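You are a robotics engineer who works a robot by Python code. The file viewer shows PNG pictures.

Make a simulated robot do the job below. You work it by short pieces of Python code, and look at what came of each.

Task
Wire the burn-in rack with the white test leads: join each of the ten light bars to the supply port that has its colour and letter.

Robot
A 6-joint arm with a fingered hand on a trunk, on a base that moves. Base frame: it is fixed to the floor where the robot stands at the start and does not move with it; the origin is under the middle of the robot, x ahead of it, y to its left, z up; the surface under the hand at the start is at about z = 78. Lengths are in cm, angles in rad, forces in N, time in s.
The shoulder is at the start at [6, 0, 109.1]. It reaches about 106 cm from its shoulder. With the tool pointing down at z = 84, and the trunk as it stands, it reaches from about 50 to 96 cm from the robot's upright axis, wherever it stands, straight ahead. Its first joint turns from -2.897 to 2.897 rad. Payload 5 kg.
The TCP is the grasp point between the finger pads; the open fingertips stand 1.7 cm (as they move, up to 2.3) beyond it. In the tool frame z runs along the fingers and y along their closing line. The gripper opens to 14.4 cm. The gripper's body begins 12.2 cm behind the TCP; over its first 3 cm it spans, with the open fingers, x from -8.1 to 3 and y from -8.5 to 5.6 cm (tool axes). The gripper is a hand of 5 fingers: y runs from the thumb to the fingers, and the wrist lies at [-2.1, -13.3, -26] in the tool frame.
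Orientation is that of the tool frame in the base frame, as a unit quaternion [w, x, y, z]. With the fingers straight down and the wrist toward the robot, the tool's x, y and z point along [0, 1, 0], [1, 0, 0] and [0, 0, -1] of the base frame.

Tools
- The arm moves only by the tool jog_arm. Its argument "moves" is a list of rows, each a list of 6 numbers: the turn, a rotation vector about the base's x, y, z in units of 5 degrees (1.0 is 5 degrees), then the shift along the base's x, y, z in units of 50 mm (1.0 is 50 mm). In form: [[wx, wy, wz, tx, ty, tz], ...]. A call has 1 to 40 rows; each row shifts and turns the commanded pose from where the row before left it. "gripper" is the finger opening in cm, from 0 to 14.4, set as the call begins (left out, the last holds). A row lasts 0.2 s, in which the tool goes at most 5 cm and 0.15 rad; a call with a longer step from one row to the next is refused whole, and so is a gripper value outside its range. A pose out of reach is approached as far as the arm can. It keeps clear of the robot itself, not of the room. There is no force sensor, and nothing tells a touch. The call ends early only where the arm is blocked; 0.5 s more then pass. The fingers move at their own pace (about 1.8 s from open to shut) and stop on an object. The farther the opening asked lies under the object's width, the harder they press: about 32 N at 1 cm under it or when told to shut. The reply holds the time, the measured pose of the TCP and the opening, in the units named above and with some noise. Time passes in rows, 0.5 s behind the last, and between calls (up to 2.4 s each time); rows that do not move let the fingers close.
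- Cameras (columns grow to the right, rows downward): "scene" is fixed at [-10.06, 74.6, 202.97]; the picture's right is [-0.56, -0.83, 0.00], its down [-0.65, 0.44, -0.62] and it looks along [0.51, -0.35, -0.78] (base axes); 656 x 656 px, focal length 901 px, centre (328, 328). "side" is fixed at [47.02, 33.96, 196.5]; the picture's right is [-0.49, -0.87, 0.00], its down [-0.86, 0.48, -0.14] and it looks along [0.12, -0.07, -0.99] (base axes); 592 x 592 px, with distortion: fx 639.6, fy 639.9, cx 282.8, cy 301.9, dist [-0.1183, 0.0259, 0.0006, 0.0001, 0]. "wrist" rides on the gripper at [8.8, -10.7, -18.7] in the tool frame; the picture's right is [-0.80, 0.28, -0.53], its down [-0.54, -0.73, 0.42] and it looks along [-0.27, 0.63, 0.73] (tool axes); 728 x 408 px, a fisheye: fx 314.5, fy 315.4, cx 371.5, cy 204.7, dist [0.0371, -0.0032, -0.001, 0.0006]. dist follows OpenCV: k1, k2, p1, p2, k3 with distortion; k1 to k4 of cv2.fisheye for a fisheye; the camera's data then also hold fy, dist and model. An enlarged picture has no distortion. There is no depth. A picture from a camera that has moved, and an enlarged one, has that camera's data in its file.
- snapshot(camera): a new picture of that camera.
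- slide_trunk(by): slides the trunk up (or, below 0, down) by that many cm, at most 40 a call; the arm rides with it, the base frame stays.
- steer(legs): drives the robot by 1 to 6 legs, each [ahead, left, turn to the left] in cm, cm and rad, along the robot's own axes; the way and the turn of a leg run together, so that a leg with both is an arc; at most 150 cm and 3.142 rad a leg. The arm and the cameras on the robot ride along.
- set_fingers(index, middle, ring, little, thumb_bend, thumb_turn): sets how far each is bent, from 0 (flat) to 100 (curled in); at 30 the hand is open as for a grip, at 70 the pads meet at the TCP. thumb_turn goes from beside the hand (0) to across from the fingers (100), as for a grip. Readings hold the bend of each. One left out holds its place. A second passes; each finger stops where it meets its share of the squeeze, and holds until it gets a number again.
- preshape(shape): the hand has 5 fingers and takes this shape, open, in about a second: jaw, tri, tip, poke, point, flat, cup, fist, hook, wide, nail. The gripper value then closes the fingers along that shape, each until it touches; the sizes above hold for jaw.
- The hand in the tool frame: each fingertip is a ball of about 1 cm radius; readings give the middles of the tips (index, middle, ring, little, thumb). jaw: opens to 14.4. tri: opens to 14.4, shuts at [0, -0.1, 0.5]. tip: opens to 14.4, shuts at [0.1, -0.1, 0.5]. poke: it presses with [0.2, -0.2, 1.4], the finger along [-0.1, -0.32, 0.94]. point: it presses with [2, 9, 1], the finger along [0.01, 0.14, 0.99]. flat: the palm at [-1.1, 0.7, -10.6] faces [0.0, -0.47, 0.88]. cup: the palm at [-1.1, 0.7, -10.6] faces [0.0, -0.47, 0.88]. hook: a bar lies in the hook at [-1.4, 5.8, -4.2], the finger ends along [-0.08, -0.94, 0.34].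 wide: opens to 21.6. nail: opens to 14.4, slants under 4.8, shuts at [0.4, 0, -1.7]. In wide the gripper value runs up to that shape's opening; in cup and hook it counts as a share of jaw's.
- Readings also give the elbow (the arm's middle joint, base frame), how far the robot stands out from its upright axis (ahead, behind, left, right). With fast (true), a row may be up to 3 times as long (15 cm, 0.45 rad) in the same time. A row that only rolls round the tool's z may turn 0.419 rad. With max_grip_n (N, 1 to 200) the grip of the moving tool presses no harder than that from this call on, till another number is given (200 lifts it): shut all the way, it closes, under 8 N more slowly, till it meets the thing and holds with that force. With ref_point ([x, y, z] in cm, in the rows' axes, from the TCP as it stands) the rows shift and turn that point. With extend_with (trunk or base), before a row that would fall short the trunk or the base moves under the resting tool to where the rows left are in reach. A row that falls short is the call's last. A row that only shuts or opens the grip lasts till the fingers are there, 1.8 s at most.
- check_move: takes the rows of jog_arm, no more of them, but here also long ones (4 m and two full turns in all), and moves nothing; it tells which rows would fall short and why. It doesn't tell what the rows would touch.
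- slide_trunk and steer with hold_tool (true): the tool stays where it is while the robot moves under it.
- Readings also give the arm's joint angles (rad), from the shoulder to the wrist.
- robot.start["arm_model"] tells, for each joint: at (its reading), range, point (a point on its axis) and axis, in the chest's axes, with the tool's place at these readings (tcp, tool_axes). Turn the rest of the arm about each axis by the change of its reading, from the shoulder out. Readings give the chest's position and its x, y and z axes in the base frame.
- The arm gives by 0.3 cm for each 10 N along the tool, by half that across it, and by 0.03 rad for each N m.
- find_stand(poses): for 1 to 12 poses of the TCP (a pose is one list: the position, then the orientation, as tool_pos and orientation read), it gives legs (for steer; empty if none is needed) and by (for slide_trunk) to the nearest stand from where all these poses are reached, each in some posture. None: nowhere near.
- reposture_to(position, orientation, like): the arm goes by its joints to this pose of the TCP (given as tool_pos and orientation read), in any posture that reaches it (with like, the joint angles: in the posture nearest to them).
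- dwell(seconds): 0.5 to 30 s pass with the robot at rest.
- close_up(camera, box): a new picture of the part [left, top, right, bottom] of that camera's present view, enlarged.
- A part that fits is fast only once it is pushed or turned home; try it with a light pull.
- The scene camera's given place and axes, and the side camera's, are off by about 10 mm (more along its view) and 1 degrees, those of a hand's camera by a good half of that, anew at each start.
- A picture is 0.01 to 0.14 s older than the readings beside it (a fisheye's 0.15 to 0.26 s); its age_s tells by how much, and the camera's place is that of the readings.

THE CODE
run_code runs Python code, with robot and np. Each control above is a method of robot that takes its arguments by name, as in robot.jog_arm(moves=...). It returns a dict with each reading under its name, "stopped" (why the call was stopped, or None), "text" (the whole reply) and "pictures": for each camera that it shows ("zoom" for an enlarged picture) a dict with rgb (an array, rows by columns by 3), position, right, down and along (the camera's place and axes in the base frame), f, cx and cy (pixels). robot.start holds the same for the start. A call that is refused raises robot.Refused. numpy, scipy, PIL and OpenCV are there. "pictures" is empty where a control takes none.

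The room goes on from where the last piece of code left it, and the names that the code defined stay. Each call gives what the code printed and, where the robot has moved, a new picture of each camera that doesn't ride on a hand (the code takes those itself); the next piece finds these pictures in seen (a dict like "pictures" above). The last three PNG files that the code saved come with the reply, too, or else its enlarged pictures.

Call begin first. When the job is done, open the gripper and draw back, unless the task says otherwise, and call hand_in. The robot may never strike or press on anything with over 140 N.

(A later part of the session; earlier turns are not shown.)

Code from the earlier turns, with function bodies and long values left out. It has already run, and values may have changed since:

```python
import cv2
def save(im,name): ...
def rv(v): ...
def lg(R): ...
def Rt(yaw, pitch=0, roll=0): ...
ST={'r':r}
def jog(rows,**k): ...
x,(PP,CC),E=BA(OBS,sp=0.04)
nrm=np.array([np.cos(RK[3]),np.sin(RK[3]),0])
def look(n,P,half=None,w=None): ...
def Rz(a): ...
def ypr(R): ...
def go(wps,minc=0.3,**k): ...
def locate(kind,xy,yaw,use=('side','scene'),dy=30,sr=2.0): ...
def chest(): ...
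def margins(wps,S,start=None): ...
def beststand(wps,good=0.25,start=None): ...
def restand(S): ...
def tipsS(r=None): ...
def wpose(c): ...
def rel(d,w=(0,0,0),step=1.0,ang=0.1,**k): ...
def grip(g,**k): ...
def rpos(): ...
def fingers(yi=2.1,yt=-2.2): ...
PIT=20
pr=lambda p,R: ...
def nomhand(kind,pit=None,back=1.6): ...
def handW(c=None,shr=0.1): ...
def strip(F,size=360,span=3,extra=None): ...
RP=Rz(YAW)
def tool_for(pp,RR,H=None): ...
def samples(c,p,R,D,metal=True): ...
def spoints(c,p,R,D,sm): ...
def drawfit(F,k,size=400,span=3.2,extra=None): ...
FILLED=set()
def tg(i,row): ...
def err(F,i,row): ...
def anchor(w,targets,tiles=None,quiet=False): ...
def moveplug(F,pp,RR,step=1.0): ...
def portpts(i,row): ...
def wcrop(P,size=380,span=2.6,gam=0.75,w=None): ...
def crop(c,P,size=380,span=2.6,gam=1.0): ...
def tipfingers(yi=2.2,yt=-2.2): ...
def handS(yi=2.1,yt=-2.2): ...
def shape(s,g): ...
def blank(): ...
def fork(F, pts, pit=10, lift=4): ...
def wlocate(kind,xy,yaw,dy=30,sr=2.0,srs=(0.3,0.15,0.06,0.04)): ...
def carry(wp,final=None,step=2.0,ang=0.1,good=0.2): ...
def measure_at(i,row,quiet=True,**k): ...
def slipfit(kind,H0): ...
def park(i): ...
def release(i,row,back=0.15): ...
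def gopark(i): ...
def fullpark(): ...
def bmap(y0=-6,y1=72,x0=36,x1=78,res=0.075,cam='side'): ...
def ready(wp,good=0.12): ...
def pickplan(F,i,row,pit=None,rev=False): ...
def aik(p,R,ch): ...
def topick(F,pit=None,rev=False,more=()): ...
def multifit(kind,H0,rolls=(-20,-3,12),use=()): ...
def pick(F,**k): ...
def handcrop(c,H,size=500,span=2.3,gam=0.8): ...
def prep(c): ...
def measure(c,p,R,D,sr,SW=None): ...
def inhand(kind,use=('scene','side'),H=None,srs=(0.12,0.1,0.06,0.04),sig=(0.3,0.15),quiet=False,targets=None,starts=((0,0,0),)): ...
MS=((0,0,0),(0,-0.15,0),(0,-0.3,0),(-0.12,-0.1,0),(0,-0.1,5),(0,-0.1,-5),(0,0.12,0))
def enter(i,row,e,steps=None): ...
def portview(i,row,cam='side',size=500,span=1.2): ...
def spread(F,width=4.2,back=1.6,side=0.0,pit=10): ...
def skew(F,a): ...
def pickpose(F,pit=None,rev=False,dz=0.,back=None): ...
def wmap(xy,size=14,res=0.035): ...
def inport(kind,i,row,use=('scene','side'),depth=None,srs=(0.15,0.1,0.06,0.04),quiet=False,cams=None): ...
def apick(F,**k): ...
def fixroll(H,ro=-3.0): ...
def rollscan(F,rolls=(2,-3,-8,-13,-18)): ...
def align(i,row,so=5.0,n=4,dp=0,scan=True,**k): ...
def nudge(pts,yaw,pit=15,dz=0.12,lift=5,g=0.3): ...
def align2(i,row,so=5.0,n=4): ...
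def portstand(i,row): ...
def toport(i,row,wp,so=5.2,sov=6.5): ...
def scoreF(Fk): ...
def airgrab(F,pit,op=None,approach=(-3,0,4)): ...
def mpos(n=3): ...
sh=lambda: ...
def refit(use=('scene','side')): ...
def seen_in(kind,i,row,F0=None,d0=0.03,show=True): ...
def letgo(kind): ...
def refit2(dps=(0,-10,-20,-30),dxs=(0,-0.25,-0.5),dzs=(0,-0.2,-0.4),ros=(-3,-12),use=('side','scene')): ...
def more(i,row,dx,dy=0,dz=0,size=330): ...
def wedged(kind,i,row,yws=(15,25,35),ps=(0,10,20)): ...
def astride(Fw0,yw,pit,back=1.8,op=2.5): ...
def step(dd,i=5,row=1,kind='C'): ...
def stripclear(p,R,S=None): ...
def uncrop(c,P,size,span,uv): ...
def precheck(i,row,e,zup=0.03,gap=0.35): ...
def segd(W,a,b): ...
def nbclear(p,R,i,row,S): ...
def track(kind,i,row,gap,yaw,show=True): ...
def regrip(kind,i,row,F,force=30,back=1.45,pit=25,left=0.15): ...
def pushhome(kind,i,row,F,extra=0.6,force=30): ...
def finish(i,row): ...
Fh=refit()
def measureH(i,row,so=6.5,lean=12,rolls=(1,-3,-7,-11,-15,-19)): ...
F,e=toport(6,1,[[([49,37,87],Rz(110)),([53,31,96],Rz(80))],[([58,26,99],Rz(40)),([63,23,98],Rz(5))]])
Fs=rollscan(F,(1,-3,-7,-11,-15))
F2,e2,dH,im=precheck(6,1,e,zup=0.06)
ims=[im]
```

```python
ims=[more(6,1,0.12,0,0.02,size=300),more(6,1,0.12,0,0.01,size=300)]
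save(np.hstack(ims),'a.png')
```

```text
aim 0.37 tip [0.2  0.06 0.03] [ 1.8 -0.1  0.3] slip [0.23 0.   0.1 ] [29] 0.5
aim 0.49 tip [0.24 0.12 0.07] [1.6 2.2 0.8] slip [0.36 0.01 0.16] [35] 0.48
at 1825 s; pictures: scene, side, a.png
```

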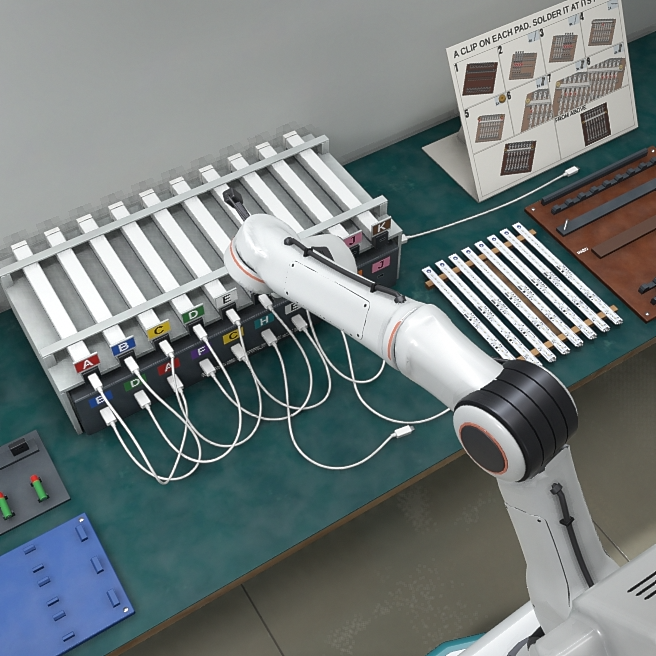

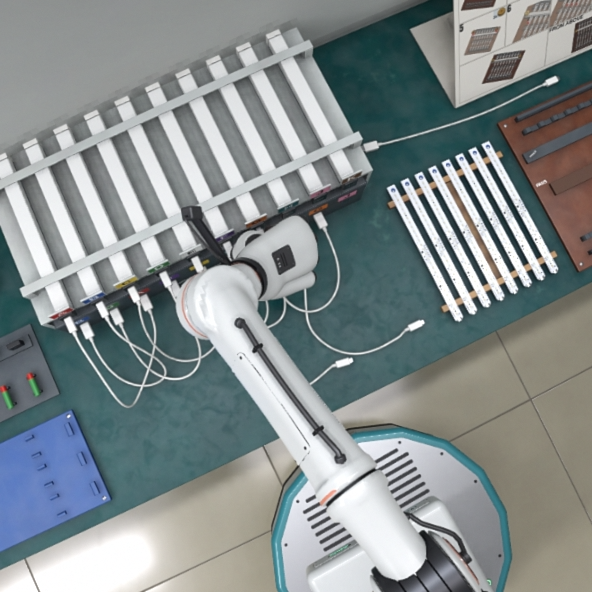

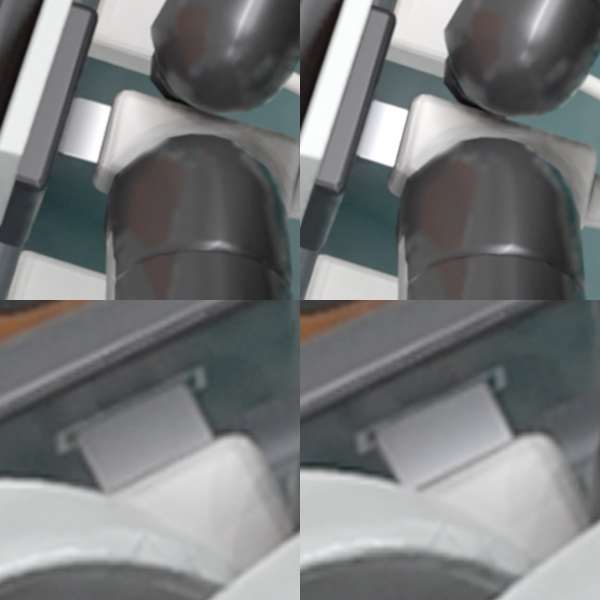

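```python
def finish(i,row,back=0.1):
    kind=ST['kind'];release(i,row,back);gopark(i);F=inport(kind,i,row,depth=None);im=strip(F,260,3,portpts(i,row));g=(RP.T@(F['p']-PP[i,row]));a=ypr(RP.T@F['R']);ST['Fp']=F
    if sum(F['n'])<150 or abs(g[1])>0.15 or abs(g[2])>0.2 or abs(a[0])>10 or abs(a[1])>10: save(im,'b.png');raise RuntimeError('not seen square in port')
    pushhome(kind,i,row,F);gopark(i);F=inport(kind,i,row,depth=None)
    if sum(F['n'])>150: FILLED.add((i,row))
    return np.hstack([im,strip(F,260,3,portpts(i,row))])
im=finish(6,1,back=0.03);save(im,'b.png')
```

```text
port 6 1 front [-0.54   0.17   0.018] [-10.9   3.6   3.1] [109, 87] [112, 104]
Traceback (most recent call last):
  File "code193", line 7, in <module>
    im=finish(6,1,back=0.03);save(im,'b.png')
  File "code193", line 3, in finish
    if sum(F['n'])<150 or abs(g[1])>0.15 or abs(g[2])>0.2 or abs(a[0])>10 or abs(a[1])>10: save(im,'b.png');raise RuntimeError('not seen square in port')
                                                                                                            ^^^^^^^^^^^^^^^^^^^^^^^^^^^^^^^^^^^^^^^^^^^^^
RuntimeError: not seen square in port
at 1836 s; pictures: scene, side, b.png
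```

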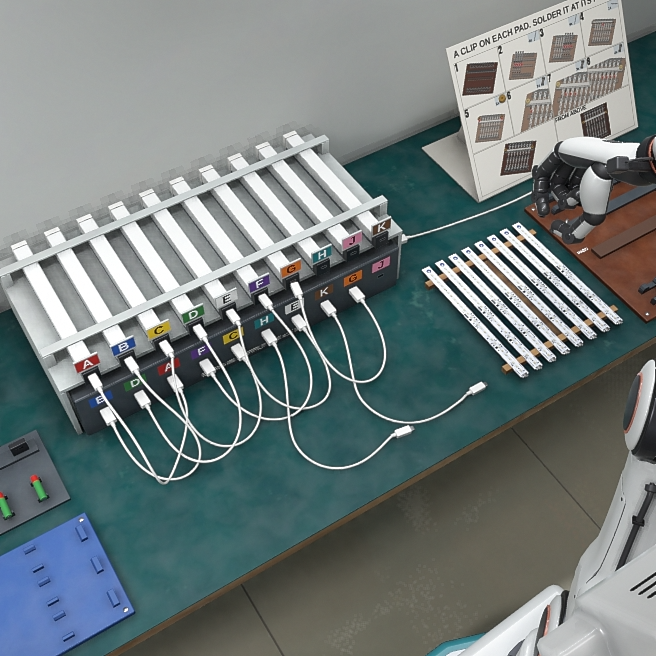

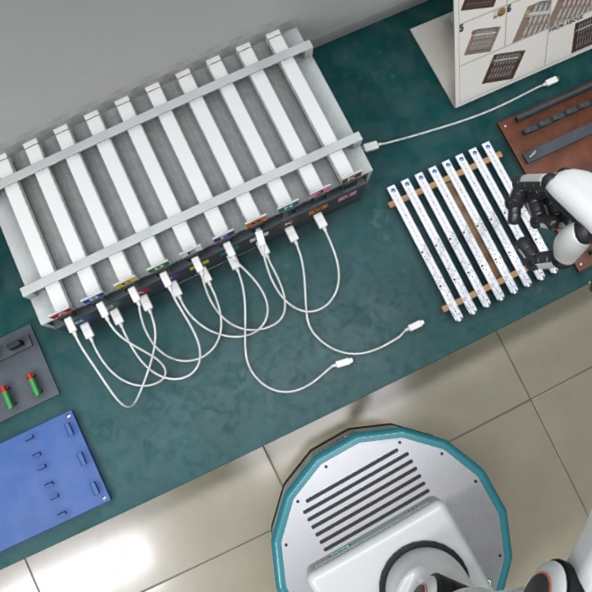

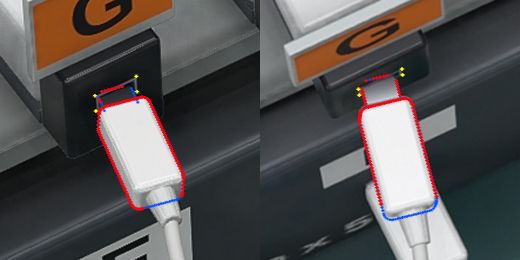

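```python
F=ST['Fp'];F['kind']='C'
Fw,d,pt,Rt_=astride(F,-10,28,back=1.5,op=2.5)
rel(d+RP@[0,0.1,-0.06],step=0.2);r=grip(0,max_grip_n=12);r=jog([[0.]*6]*2);print(r['grip_width'])
gap,yaw,n,im1=track('C',6,1,0.55,-11)
r=grip(0,max_grip_n=30);r=jog([[0.]*6]*2)
gap,yaw,n,im2=track('C',6,1,0.55,yaw)
save(cv2.resize(np.hstack([im1,im2]),None,fx=1.7,fy=1.7),'a.png')
```

```text
clear (0.72, 19)
shift [0.16 0.05 0.15] [94] [99] [ 0.019  0.    -0.029]
0.71
  plug [-0.55  0.17 -0.02] [-11.3   6.2   3. ] [57, 60] [64, 76] w 0.71
  plug [-0.57  0.14 -0.02] [-7.6  5.1  2.2] [71, 61] [77, 77] w 0.62
at 1851 s; pictures: scene, side, a.png
```

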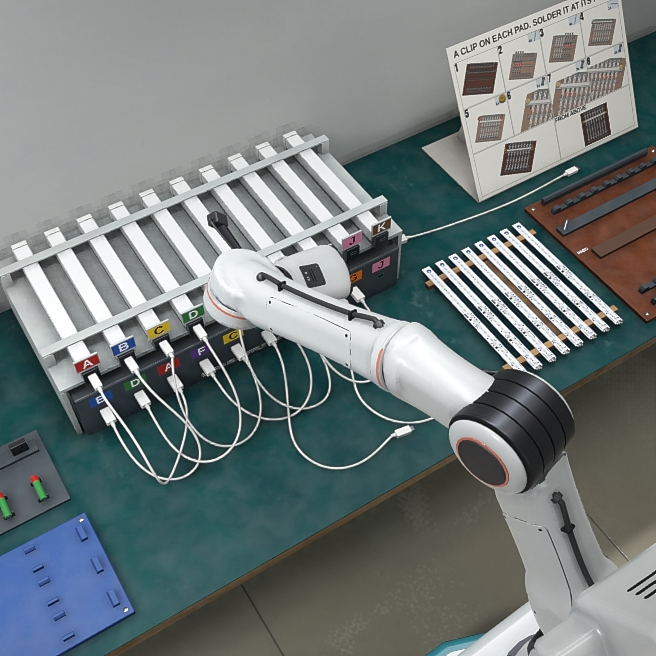

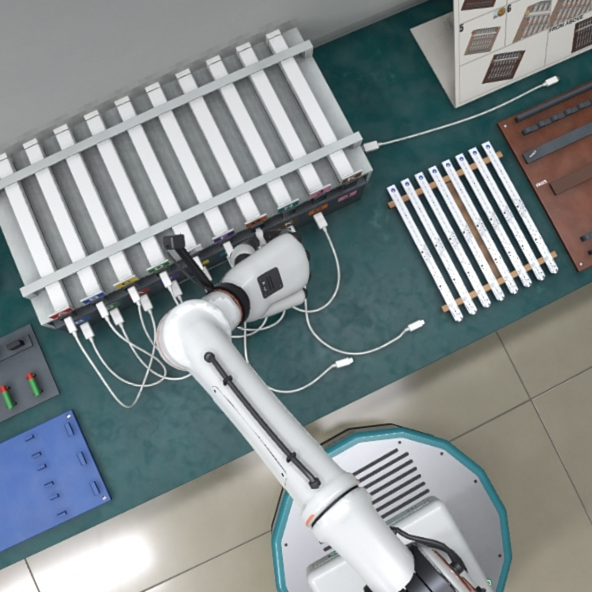

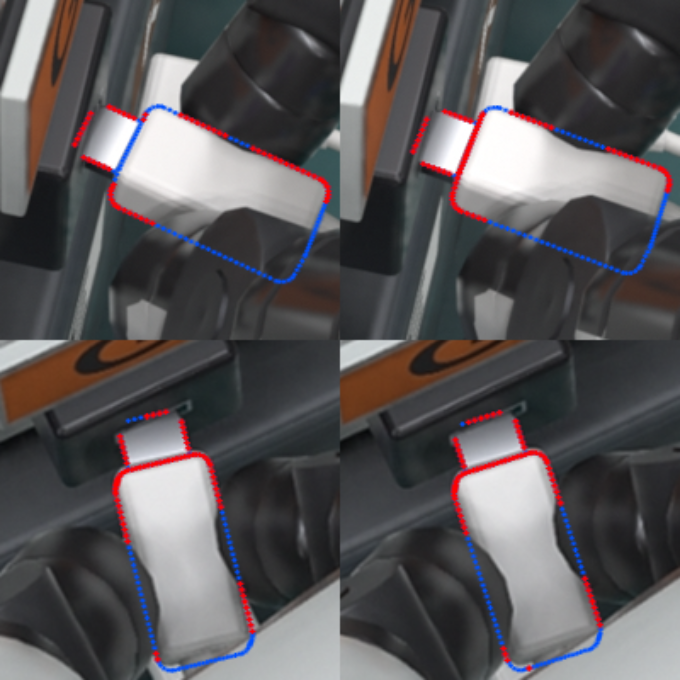

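```python
def pushloop(kind,i,row,gap,yaw,extra=0.6):
    gap0=gap;p0=mpos();x=0;y=0;m=0;ims=[];good=0
    try:
        for it in range(14):
            gap,yaw,n,im=track(kind,i,row,gap,yaw);ims.append(im)
            if abs(yaw)>16 or sum(n)<40 or abs(y)>1.0: raise RuntimeError('plug askew or not seen; still holding')
            if gap<0.04 and abs(yaw)<1.8:
                good+=1
                if good>1 or x-m>0.45: break
            dy=np.sign(yaw)*min(0.22,0.05+0.03*abs(yaw)) if abs(yaw)>=1.8 else 0
            dx=0 if (abs(yaw)>5 and gap>0.1) or x-m>0.5 or x>gap0+extra+0.2 else 0.2
            if dx==0 and dy==0:
                if gap>0.1 and x-m<0.7: dx=0.12
                else: break
            rel(RP@[dx,dy,0],step=0.1);x+=dx;y+=dy;m=float((mpos(2)-p0)@nrm);print('cmd',round(x,2),round(y,2),'hand',round(m,2))
    finally: ST['ims']=np.hstack(ims[-8:]);save(ST['ims'],'c.png');ST['push']=(p0,x,y)
    if gap>0.12: raise RuntimeError('not home; still holding')
    rel(-nrm*max(0,x-m-0.12),step=0.15);letgo(kind)
def pushhome(kind,i,row,F,extra=0.6,force=30):
    gap0=max(0,-(RP.T@(F['p']-PP[i,row]))[0]);yaw=ypr(RP.T@F['R'])[0]
    regrip(kind,i,row,F,force);pushloop(kind,i,row,gap0,yaw,extra)
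Rc=rv([0,0,np.radians(7)])@RP@rv([0,np.radians(3.5),0])@RP.T;tip=PP[6,1]+nrm*0.1;pt=mpos()
rel(Rc@(pt-tip)+tip-pt+RP@[0.05,-0.03,0],lg(Rc),step=0.1,ang=0.03)
pushloop('C',6,1,0.53,0);gopark(6);F=inport('C',6,1);save(strip(F,300,3,portpts(6,1)),'b.png')
```

```text
plug [-0.59  0.09 -0.01] [-3.8 -1.1 -0. ] [55, 57] [63, 68] w 0.61
cmd 0.2 -0.16 hand 0.24
  plug [-0.54  0.07 -0.01] [0.9 3.3 1.2] [68, 52] [73, 61] w 0.61
cmd 0.4 -0.16 hand 0.39
  plug [-0.53  0.03 -0.01] [ 4.1 -0.8  1.3] [58, 49] [65, 58] w 0.61
cmd 0.6 0.01 hand 0.34
  plug [-0.47  0.03 -0.  ] [ 4.  -0.6  1.2] [60, 52] [69, 55] w 0.61
cmd 0.8 0.18 hand 0.59
  plug [-0.15  0.06  0.  ] [ 0.5 -0.3  1.4] [52, 42] [56, 54] w 0.62
cmd 1.0 0.18 hand 0.71
  plug [-0.06  0.06  0.01] [ 0.4 -8.6  2.5] [49, 41] [55, 43] w 0.62
cmd 1.2 0.18 hand 0.82
  plug [ 0.04  0.04 -0.01] [0.1 4.4 1.9] [37, 43] [46, 48] w 0.62
cmd 1.4 0.18 hand 0.89
  plug [-0.01  0.06 -0.  ] [ 2.6 -4.4  2.5] [43, 41] [53, 42] w 0.64
cmd 1.4 0.31 hand 0.91
  plug [-0.01  0.05  0.  ] [ 3.  -2.8  2.3] [40, 39] [53, 40] w 0.62
cmd 1.4 0.45 hand 1.05
  plug [0.   0.05 0.  ] [ 2.7 -2.   2.4] [47, 37] [55, 38] w 0.66
cmd 1.4 0.58 hand 1.05
  plug [0.   0.05 0.  ] [ 2.4 -1.7  2.4] [48, 38] [56, 39] w 0.65
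cmd 1.4 0.7 hand 0.98
  plug [0.   0.05 0.01] [ 2.2 -1.5  2.7] [50, 37] [56, 37] w 0.66
cmd 1.4 0.82 hand 0.96
  plug [-0.02  0.05  0.01] [ 2.2 -5.7  1.8] [31, 41] [34, 43] w 0.66
cmd 1.4 0.93 hand 1.07
  plug [ 0.01  0.06 -0.01] [ 1.3 -0.4  3.3] [35, 37] [42, 38] w 0.66
port 6 1 front [-0.009  0.044  0.01 ] [-1.5 -1.1  1.7] [102, 95] [102, 100]
at 1871 s; pictures: scene, side, c.png, b.png
```

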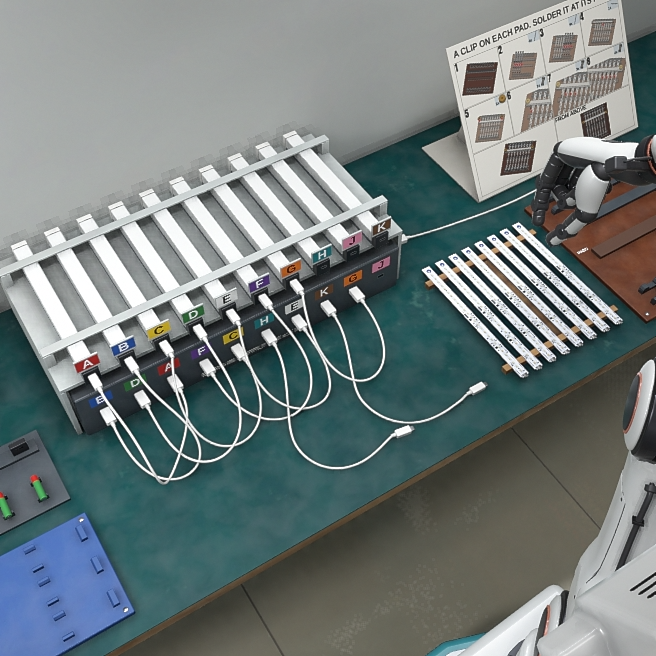

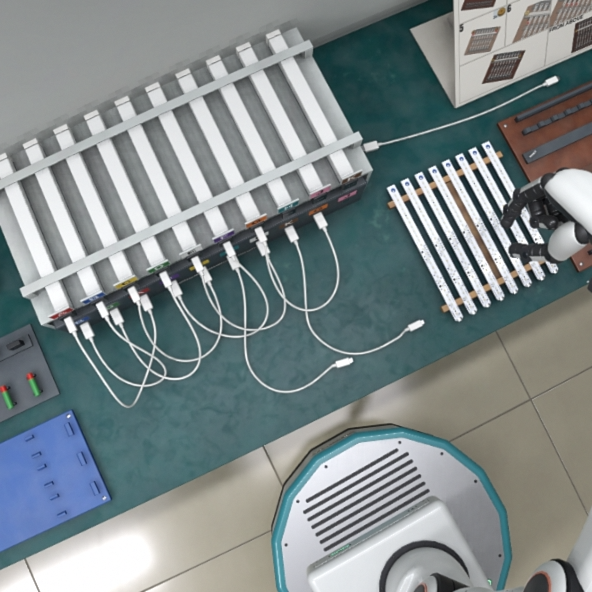

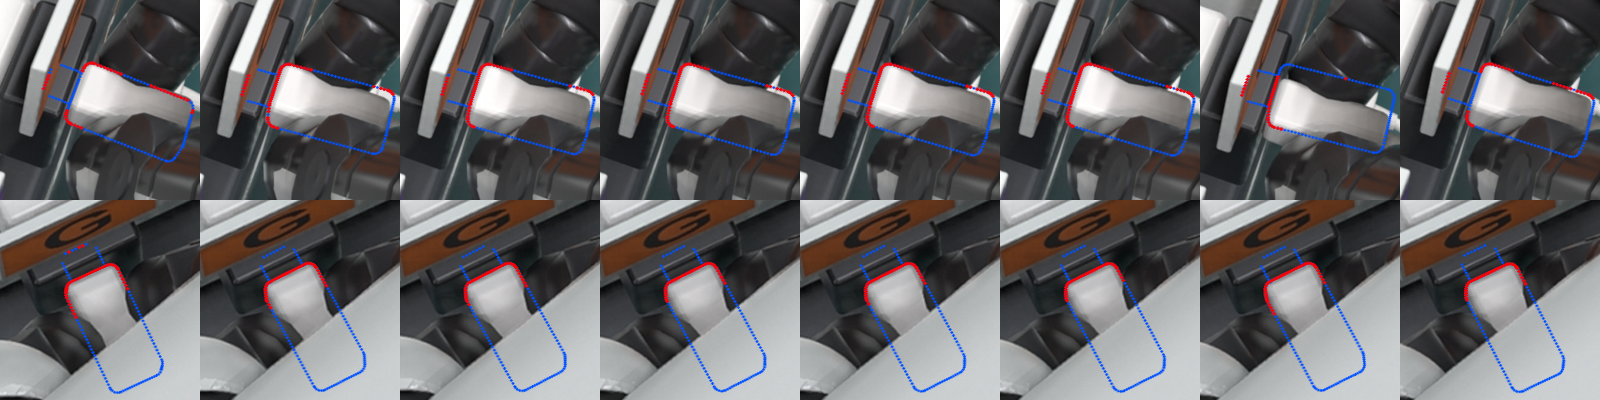

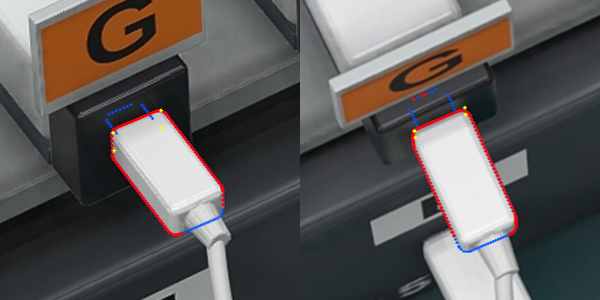

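```python
FILLED.add((6,1))
def pushloop(kind,i,row,gap,yaw,extra=0.6):
    gap0=gap;p0=mpos();x=0;y=0;m=0;ims=[];good=0
    try:
        for it in range(12):
            gap,yaw,n,im=track(kind,i,row,gap,yaw);ims.append(im)
            if abs(yaw)>16 or sum(n)<40 or abs(y)>0.9: raise RuntimeError('plug askew or not seen; still holding')
            flush=(gap<0.04 and abs(yaw)<1.8) or (gap<0.015 and abs(yaw)<3.3)
            if flush:
                good+=1
                if good>1 or x-m>0.45: break
            dy=np.sign(yaw)*min(0.22,0.05+0.03*abs(yaw)) if abs(yaw)>=1.8 and not flush else 0
            dx=0 if (abs(yaw)>5 and gap>0.1) or x-m>0.5 or x>gap0+extra+0.2 else 0.2
            if dx==0 and dy==0:
                if gap>0.1 and x-m<0.7: dx=0.12
                else: break
            rel(RP@[dx,dy,0],step=0.1);x+=dx;y+=dy;m=float((mpos(2)-p0)@nrm);print('cmd',round(x,2),round(y,2),'hand',round(m,2))
    finally: ST['ims']=np.hstack(ims[-8:]);save(ST['ims'],'c.png');ST['push']=(p0,x,y)
    if gap>0.12: raise RuntimeError('not home; still holding')
    rel(-nrm*max(0,x-m-0.12),step=0.15);letgo(kind)
F=locate('C',(45.5,21),-103);print(F['p']-F['R'][:,0]*3.1)
wp=[([50,15,98],Rt(30,PIT)),([48.5,24,92],Rt(0,PIT))];ready(wp+[([43,24.6,79.5],Rt(0,15))],0.15);go(wp)
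nudge([(48.5,24.2),(43.3,24.6)],0,dz=0.06,g=0.0)
fullpark();save(bmap(-5,45,36,66,0.06),'a.png')
```

```text
[(0.9, array([45.57, 21.07]), np.int64(-103)), (0.83, array([45.57, 21.14]), np.int64(-98))]
C front [45.328 19.837 78.332] [-102.8    0.1   -1.6] [111, 117] [126, 117]
[46.014 22.86  78.328]
restand (array([ -4.,  24., 105.]), np.float64(0.26), np.float64(0.11), np.float64(0.63))
stand [ -3.9   23.94 104.91] tool moved [0.02 0.2  0.02]
z off 0.08
at 1899 s; pictures: scene, side, a.png
```

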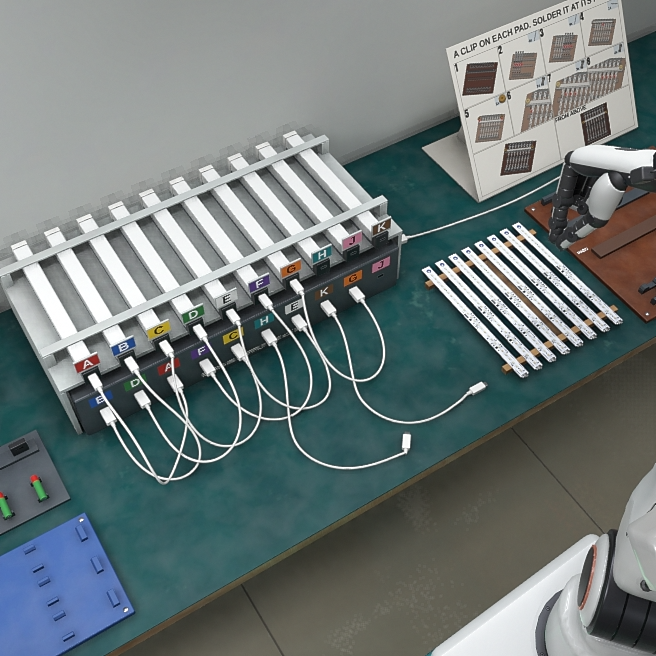

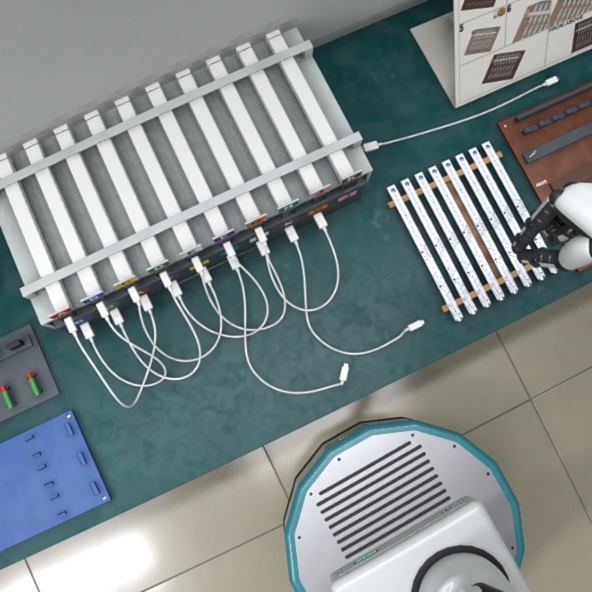

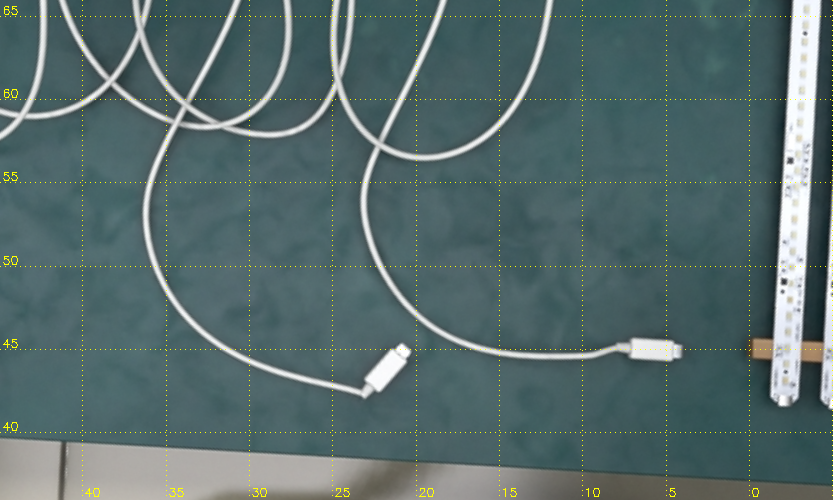

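```python
F=locate('C',(43.8,21.8),-42);F['kind']='C'
topick(F);Fh=apick(F,force=14);print(ST['r']['grip_width'],rpos());Fh=refit()
save(strip(Fh,300,2.5),'a.png')
F,e=toport(7,1,[[([45,21,87],Rz(-45)),([52,19,95],Rz(-35))],[([60,18,97],Rz(-15))]])
Fs=rollscan(F,(1,-3,-7,-11,-15));print([round(k['score']) for k in Fs],ST['r']['grip_width'])
```

```text
[(0.88, array([43.8 , 21.87]), np.int64(-42)), (0.88, array([43.8 , 21.87]), np.int64(-42))]
C front [44.744 20.989 78.327] [-42.2  -0.1   1.1] [109, 121] [126, 121]
restand (array([-4.  , 24.04, 96.  ]), np.float64(0.31), np.float64(0.12), np.float64(1.03))
stand [-3.99 24.   96.24] tool moved [ 0.13 -0.15 -0.03]
skew 0 (17.31, 82)
hover fit [0.1   0.073 0.051] [-42.1  -0.1  -0. ] [72] [73]
down: aim 77.5 read 77.64 77.42
width 0.65 0.5
in hand [ 1.622 -0.006 -0.427] ypr [-3.4  1.7  0.4] pinch [-1.605 -0.099  0.808] [19] [22]
refit [ 1.645 -0.128 -0.643] [ 1.4 10.  -2.3] [21] [23]
0.5 [43.77 21.89 80.45]
refit [ 1.411 -0.191 -0.138] [ 4.2 -1.5 -7. ] [61, 71] [61, 87] 120
tip [-5.735 -2.746  1.088] [-3.8 11.3 -0.3] in hand [ 1.453 -0.105 -0.077] [ 0.2 -1.7 -8.2] anch 3 [58, 58] [59, 61] sd [0.006 0.016 0.043]
rollscan [80, 90, 100, 95, 84, 86] [ 1.449 -0.103 -0.071] [ 0.  -1.9 -7. ] [58, 58]
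tip [-4.56   0.046 -0.015] [ 1.5  0.2 -0.6] in hand [ 1.425 -0.16  -0.076] [ 1.7 -1.9 -7.4] anch 3 [55, 51] [55, 62] sd [0.004 0.01  0.024]
[78, 81, 88, 90, 82] 0.45
at 1927 s; pictures: scene, side, a.png, c.png
```

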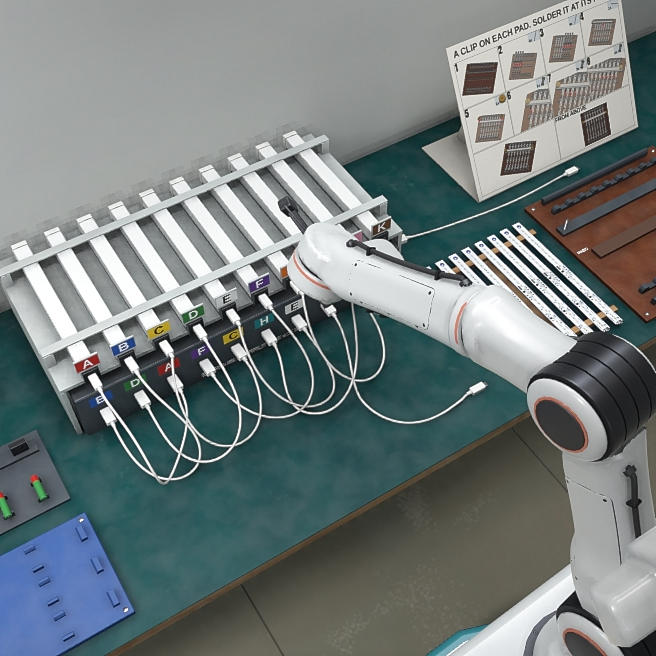

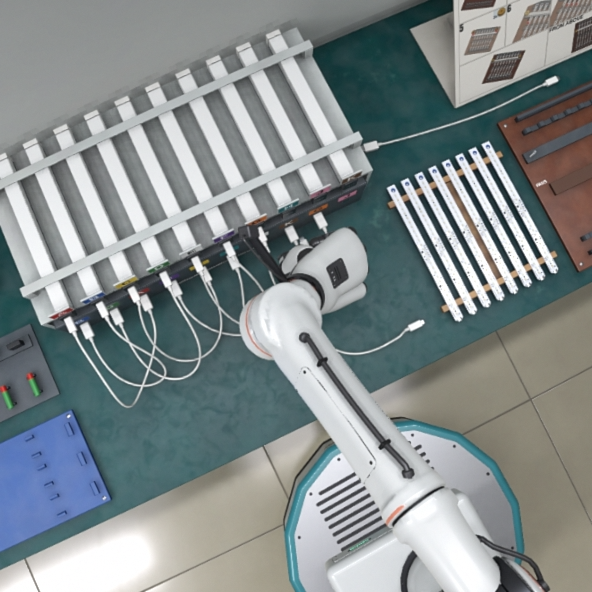

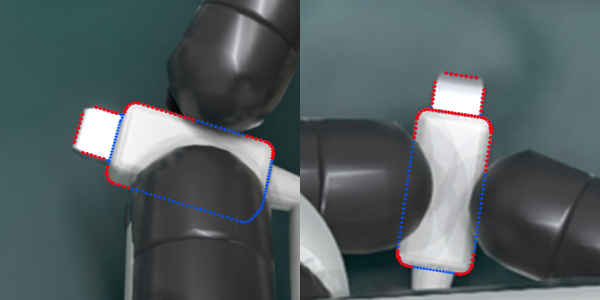

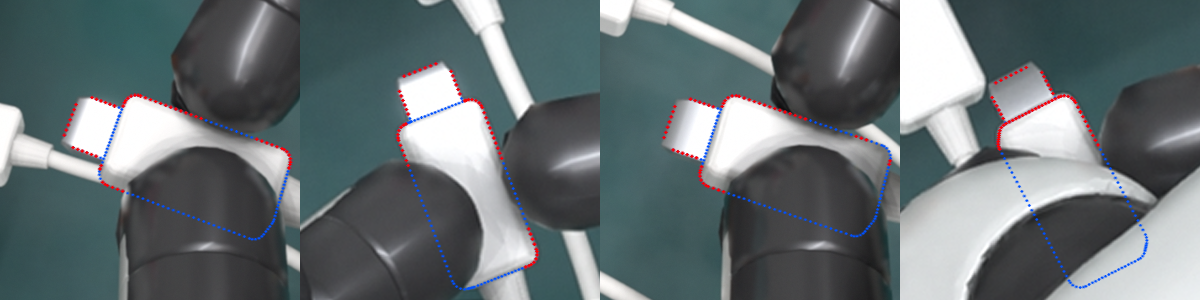

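```python
F2,e2,dH,im=precheck(7,1,e,zup=0.06);ims=[im]
if np.linalg.norm(dH)<0.15:
    for dx,dz in ((0.3,0),(0.15,0),(0.15,0.01)): ims.append(more(7,1,dx,0,dz,size=280))
save(np.hstack(ims),'a.png')
```

```text
tip [-0.279 -0.006  0.129] [ 2.2  0.3 -1.6] in hand [ 1.411 -0.156 -0.063] [ 2.4 -1.9 -8.4] anch 0 [62, 36] [62, 36] sd [0.004 0.016 0.043]
tip moved in hand [-0.01  0.01 -0.02] True
aim -0.05 tip [-0.1   0.13  0.2 ] [ 1.3 -1.6 -1.2] slip [-0.02 -0.02 -0.02] [44] 0.46
aim 0.1 tip [ 0.    0.05 -0.02] [ 2.4 -2.8 -1.4] slip [-0.03 -0.04  0.01] [44] 0.48
aim 0.25 tip [0.21 0.15 0.11] [ 4.5  2.3 -0.9] slip [ 0.1  -0.02  0.11] [51] 0.48
at 1931 s; pictures: scene, side, a.png
```

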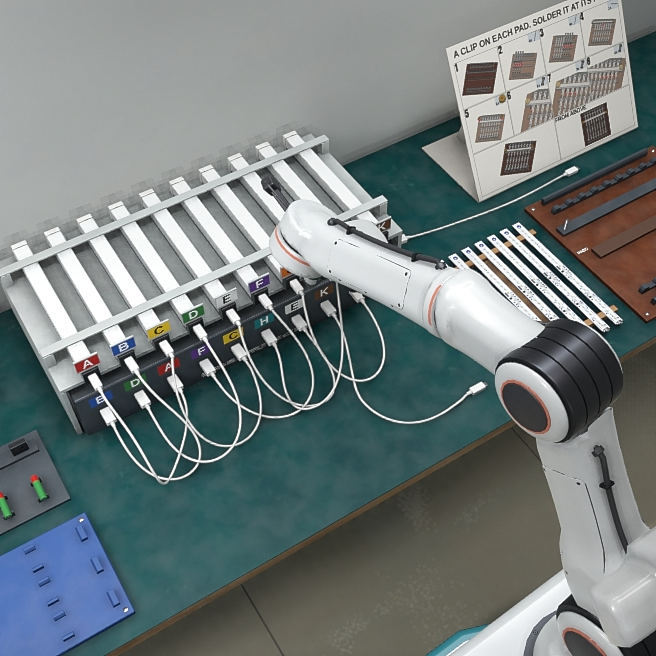

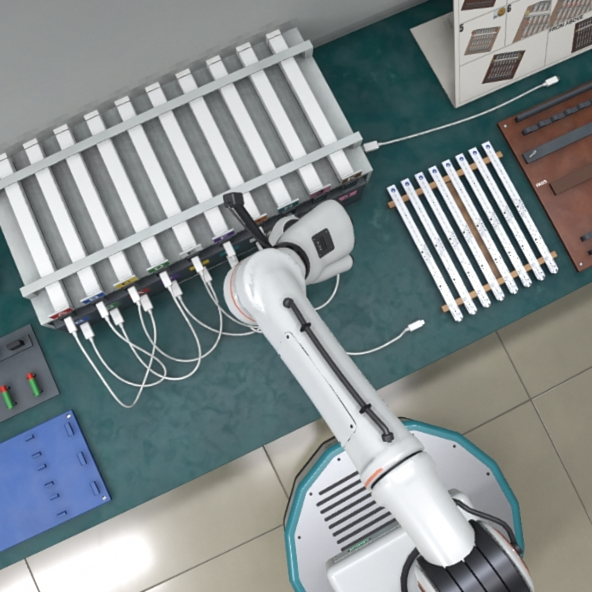

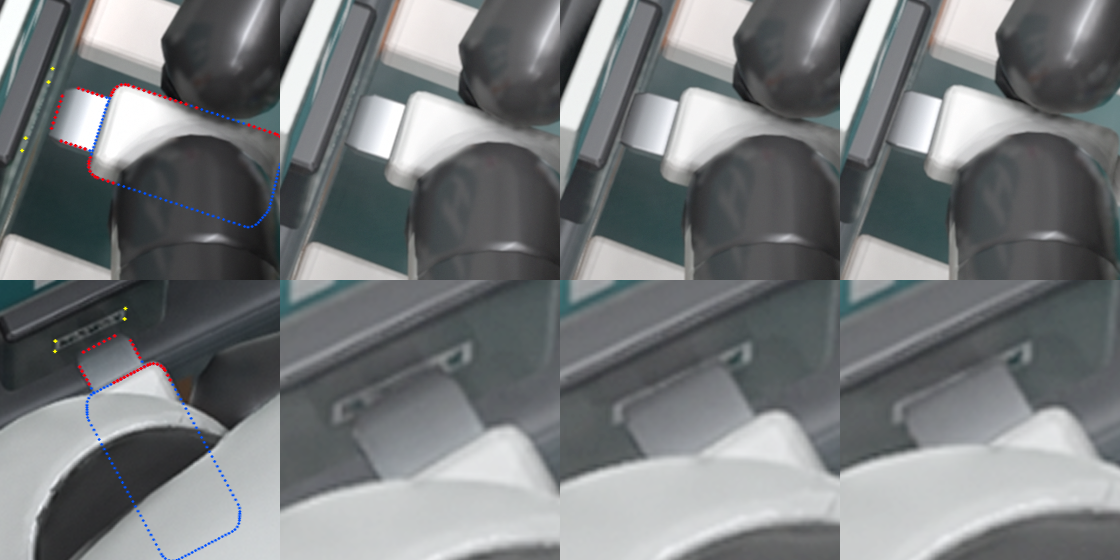

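```python
ims=[more(7,1,0.0,-0.1,0.0,size=300),more(7,1,0.13,-0.02,0.02,size=300),more(7,1,0.12,0,0.02,size=300)]
save(np.hstack(ims),'a.png')
```

```text
aim 0.25 tip [0.18 0.17 0.16] [ 5.4  3.  -1.4] slip [ 0.15 -0.04  0.08] [58] 0.44
aim 0.38 tip [0.19 0.16 0.1 ] [ 6.1  2.5 -0.7] slip [ 0.13 -0.    0.13] [53] 0.43
aim 0.5 tip [0.26 0.12 0.11] [4.4 3.6 0.4] slip [ 0.18 -0.03  0.13] [49] 0.43
at 1933 s; pictures: scene, side, a.png
```

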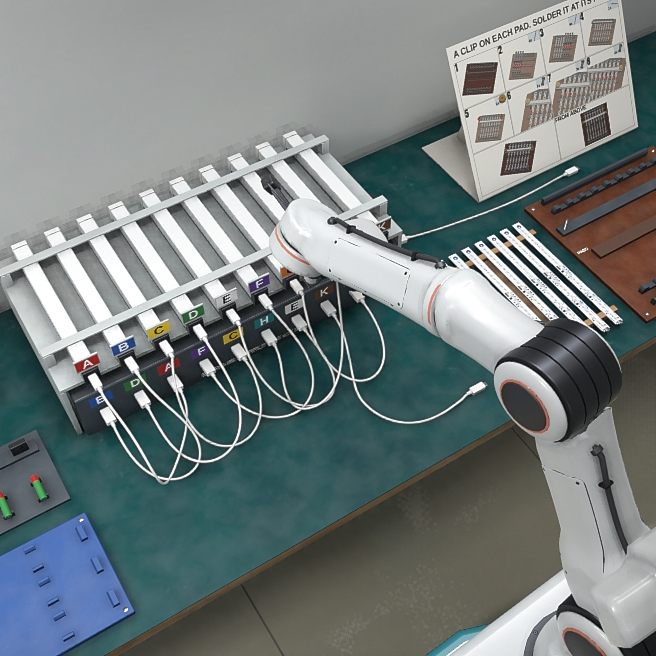

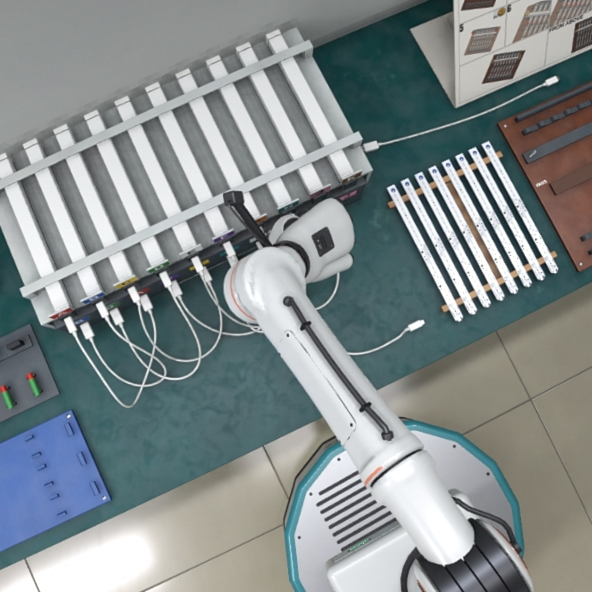

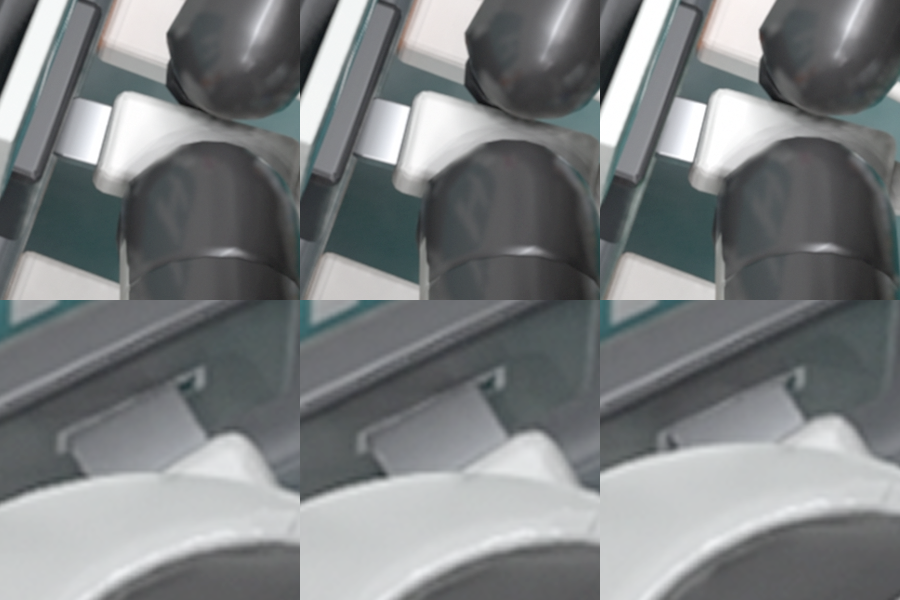

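```python
im0=more(7,1,0.08,0.02,0.0,size=260)
im=finish(7,1,back=0.03);save(im,'b.png')
```

```text
aim 0.58 tip [ 0.17  0.11 -0.02] [ 5.9  1.3 -0.3] slip [0.21 0.   0.17] [43] 0.43
port 7 1 front [-0.409 -0.013 -0.037] [6.8 3.7 1.3] [106, 96] [113, 116]
regrip shift [ 0.06  0.08 -0.17] [68] True
  plug [-0.46  0.02 -0.01] [3.9 4.7 1.7] [52, 65] [64, 75] w 0.56
cmd 0.2 0.17 hand -0.02
  plug [-0.48  0.01 -0.  ] [3.9 3.9 1.6] [52, 63] [63, 71] w 0.56
cmd 0.4 0.33 hand 0.12
  plug [-0.5   0.02 -0.  ] [2.6 3.3 1.6] [54, 60] [62, 74] w 0.56
cmd 0.6 0.46 hand 0.13
  plug [-0.49  0.03 -0.  ] [2.3 5.8 0.7] [65, 51] [77, 71] w 0.59
cmd 0.8 0.58 hand 0.24
  plug [-0.32  0.03 -0.01] [ 0.2  2.6 -0.8] [57, 52] [66, 62] w 0.6
cmd 0.92 0.58 hand 0.33
  plug [-0.3   0.03 -0.01] [ 0.5  3.3 -0.1] [56, 50] [63, 61] w 0.6
cmd 1.04 0.58 hand 0.49
  plug [-0.24  0.02 -0.02] [0.1 2.6 0.3] [64, 40] [72, 50] w 0.57
cmd 1.16 0.58 hand 0.56
  plug [-0.21  0.03  0.  ] [0.6 2.4 1.3] [58, 36] [69, 45] w 0.57
cmd 1.28 0.58 hand 0.59
  plug [-0.06  0.02  0.01] [ 1.4 -0.8  1.1] [55, 34] [78, 35] w 0.57
port 7 1 front [-0.394  0.001 -0.053] [4.8 5.6 1.2] [103, 93] [111, 109]
at 1973 s; pictures: scene, side, c.png, b.png
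```

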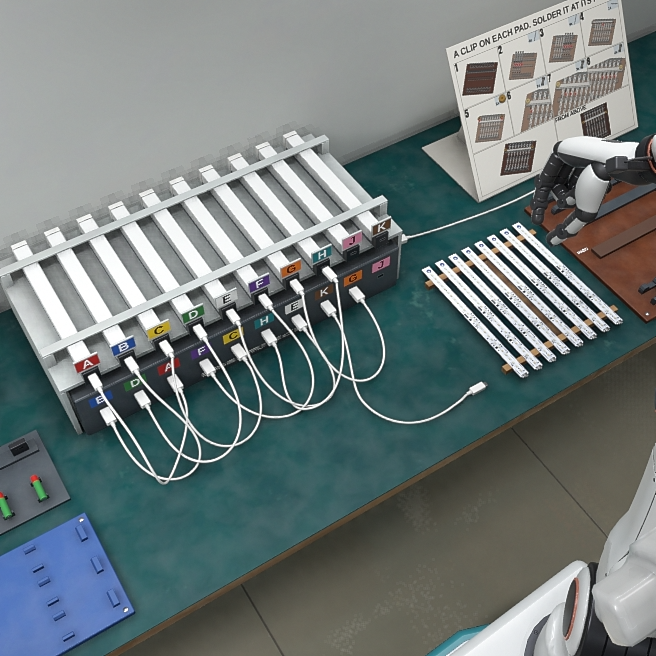

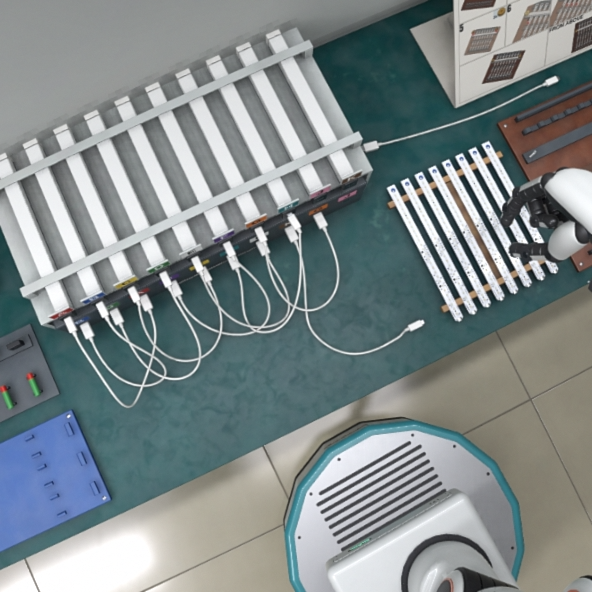

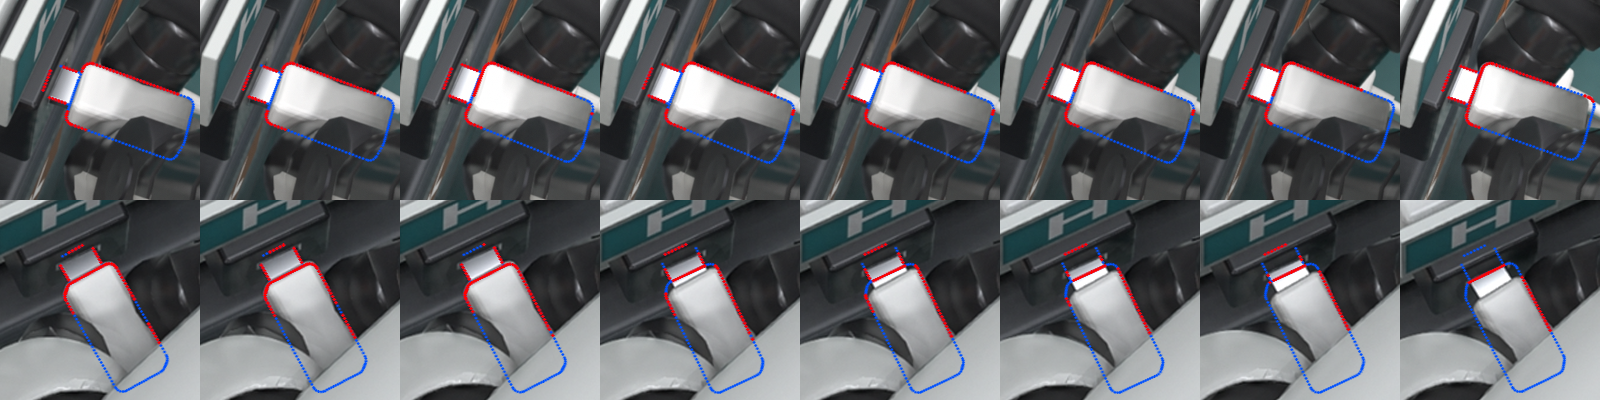

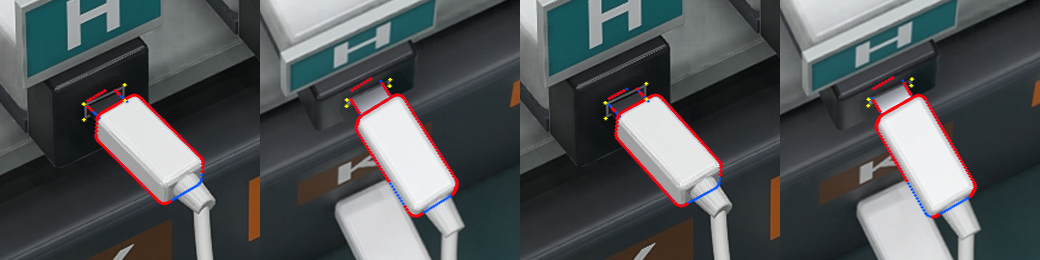

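```python
FILLED.discard((7,1))
F=inport('C',7,1);regrip('C',7,1,F,left=0.2)
sh=lambda i=7,row=1:np.vstack([wcrop(PP[i,row]-nrm*1.1,260,2.0),crop(look('side',PP[i,row]),PP[i,row]-nrm*0.5,260,1.2,0.7)])
ims=[sh()];p0=mpos()
for dd in ([0,0.15,0.28],[0.25,0.05,0.05],[0.2,0,0]):
    rel(RP@dd,step=0.1);print(dd,(RP.T@(mpos()-p0)).round(2),ST['r']['grip_width']);ims.append(sh())
save(np.hstack(ims),'a.png')
```

```text
port 7 1 front [-0.394  0.001 -0.053] [4.8 5.6 1.2] [103, 93] [111, 109]
regrip shift [0.1  0.08 0.07] [70] True
[0, 0.15, 0.28] [-0.06 -0.01  0.22] 0.92
[0.25, 0.05, 0.05] [0.07 0.07 0.18] 0.91
[0.2, 0, 0] [0.06 0.08 0.3 ] 0.91
at 1989 s; pictures: scene, side, a.png
```

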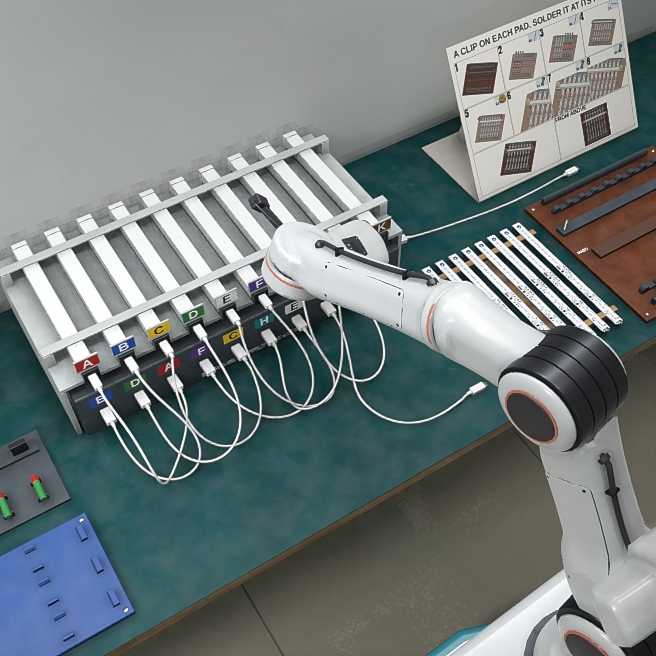

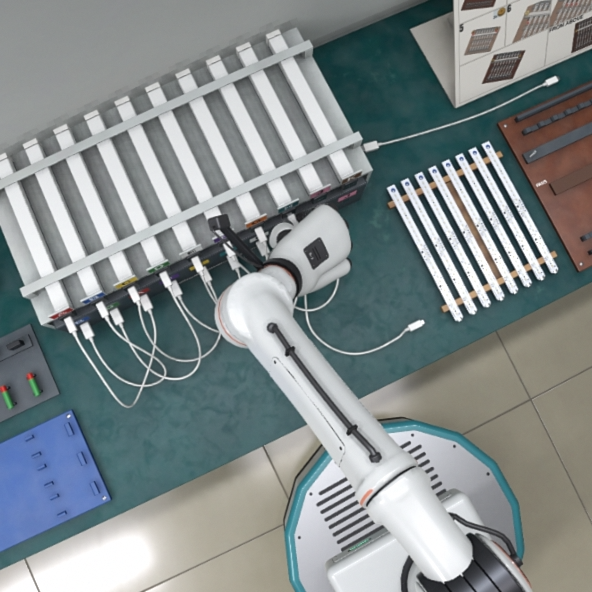

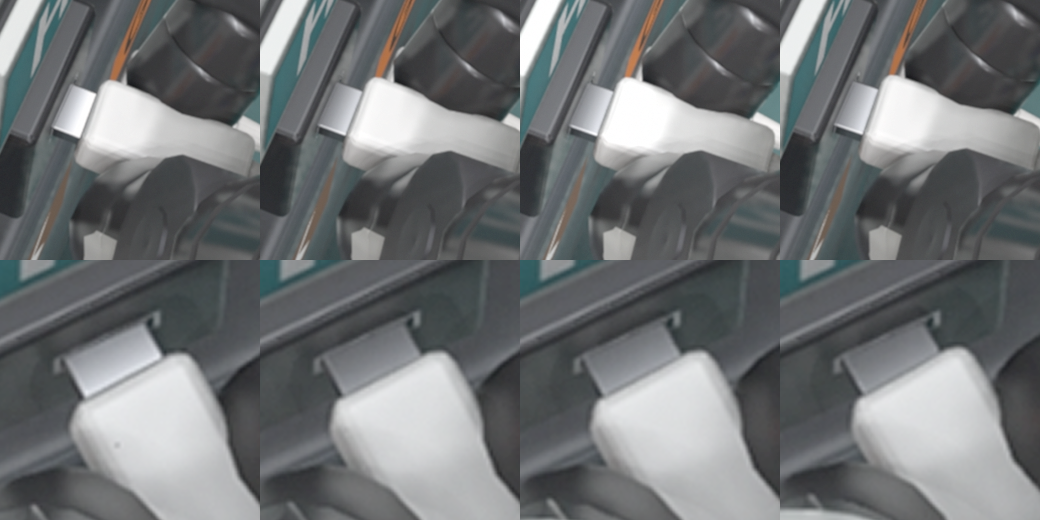

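```python
ims=[];x=0.45
for dd in ([0.05,0.14,0],[0.15,0.03,0],[0.15,0,0]):
    rel(RP@dd,step=0.1);x+=dd[0];m=(RP.T@(mpos()-p0));print(round(x,2),m.round(2),ST['r']['grip_width']);ims.append(sh())
save(np.hstack(ims),'a.png')
```

```text
0.5 [0.16 0.14 0.23] 0.91
0.65 [0.15 0.13 0.18] 0.9
0.8 [0.14 0.13 0.18] 0.9
at 1991 s; pictures: scene, side, a.png
```

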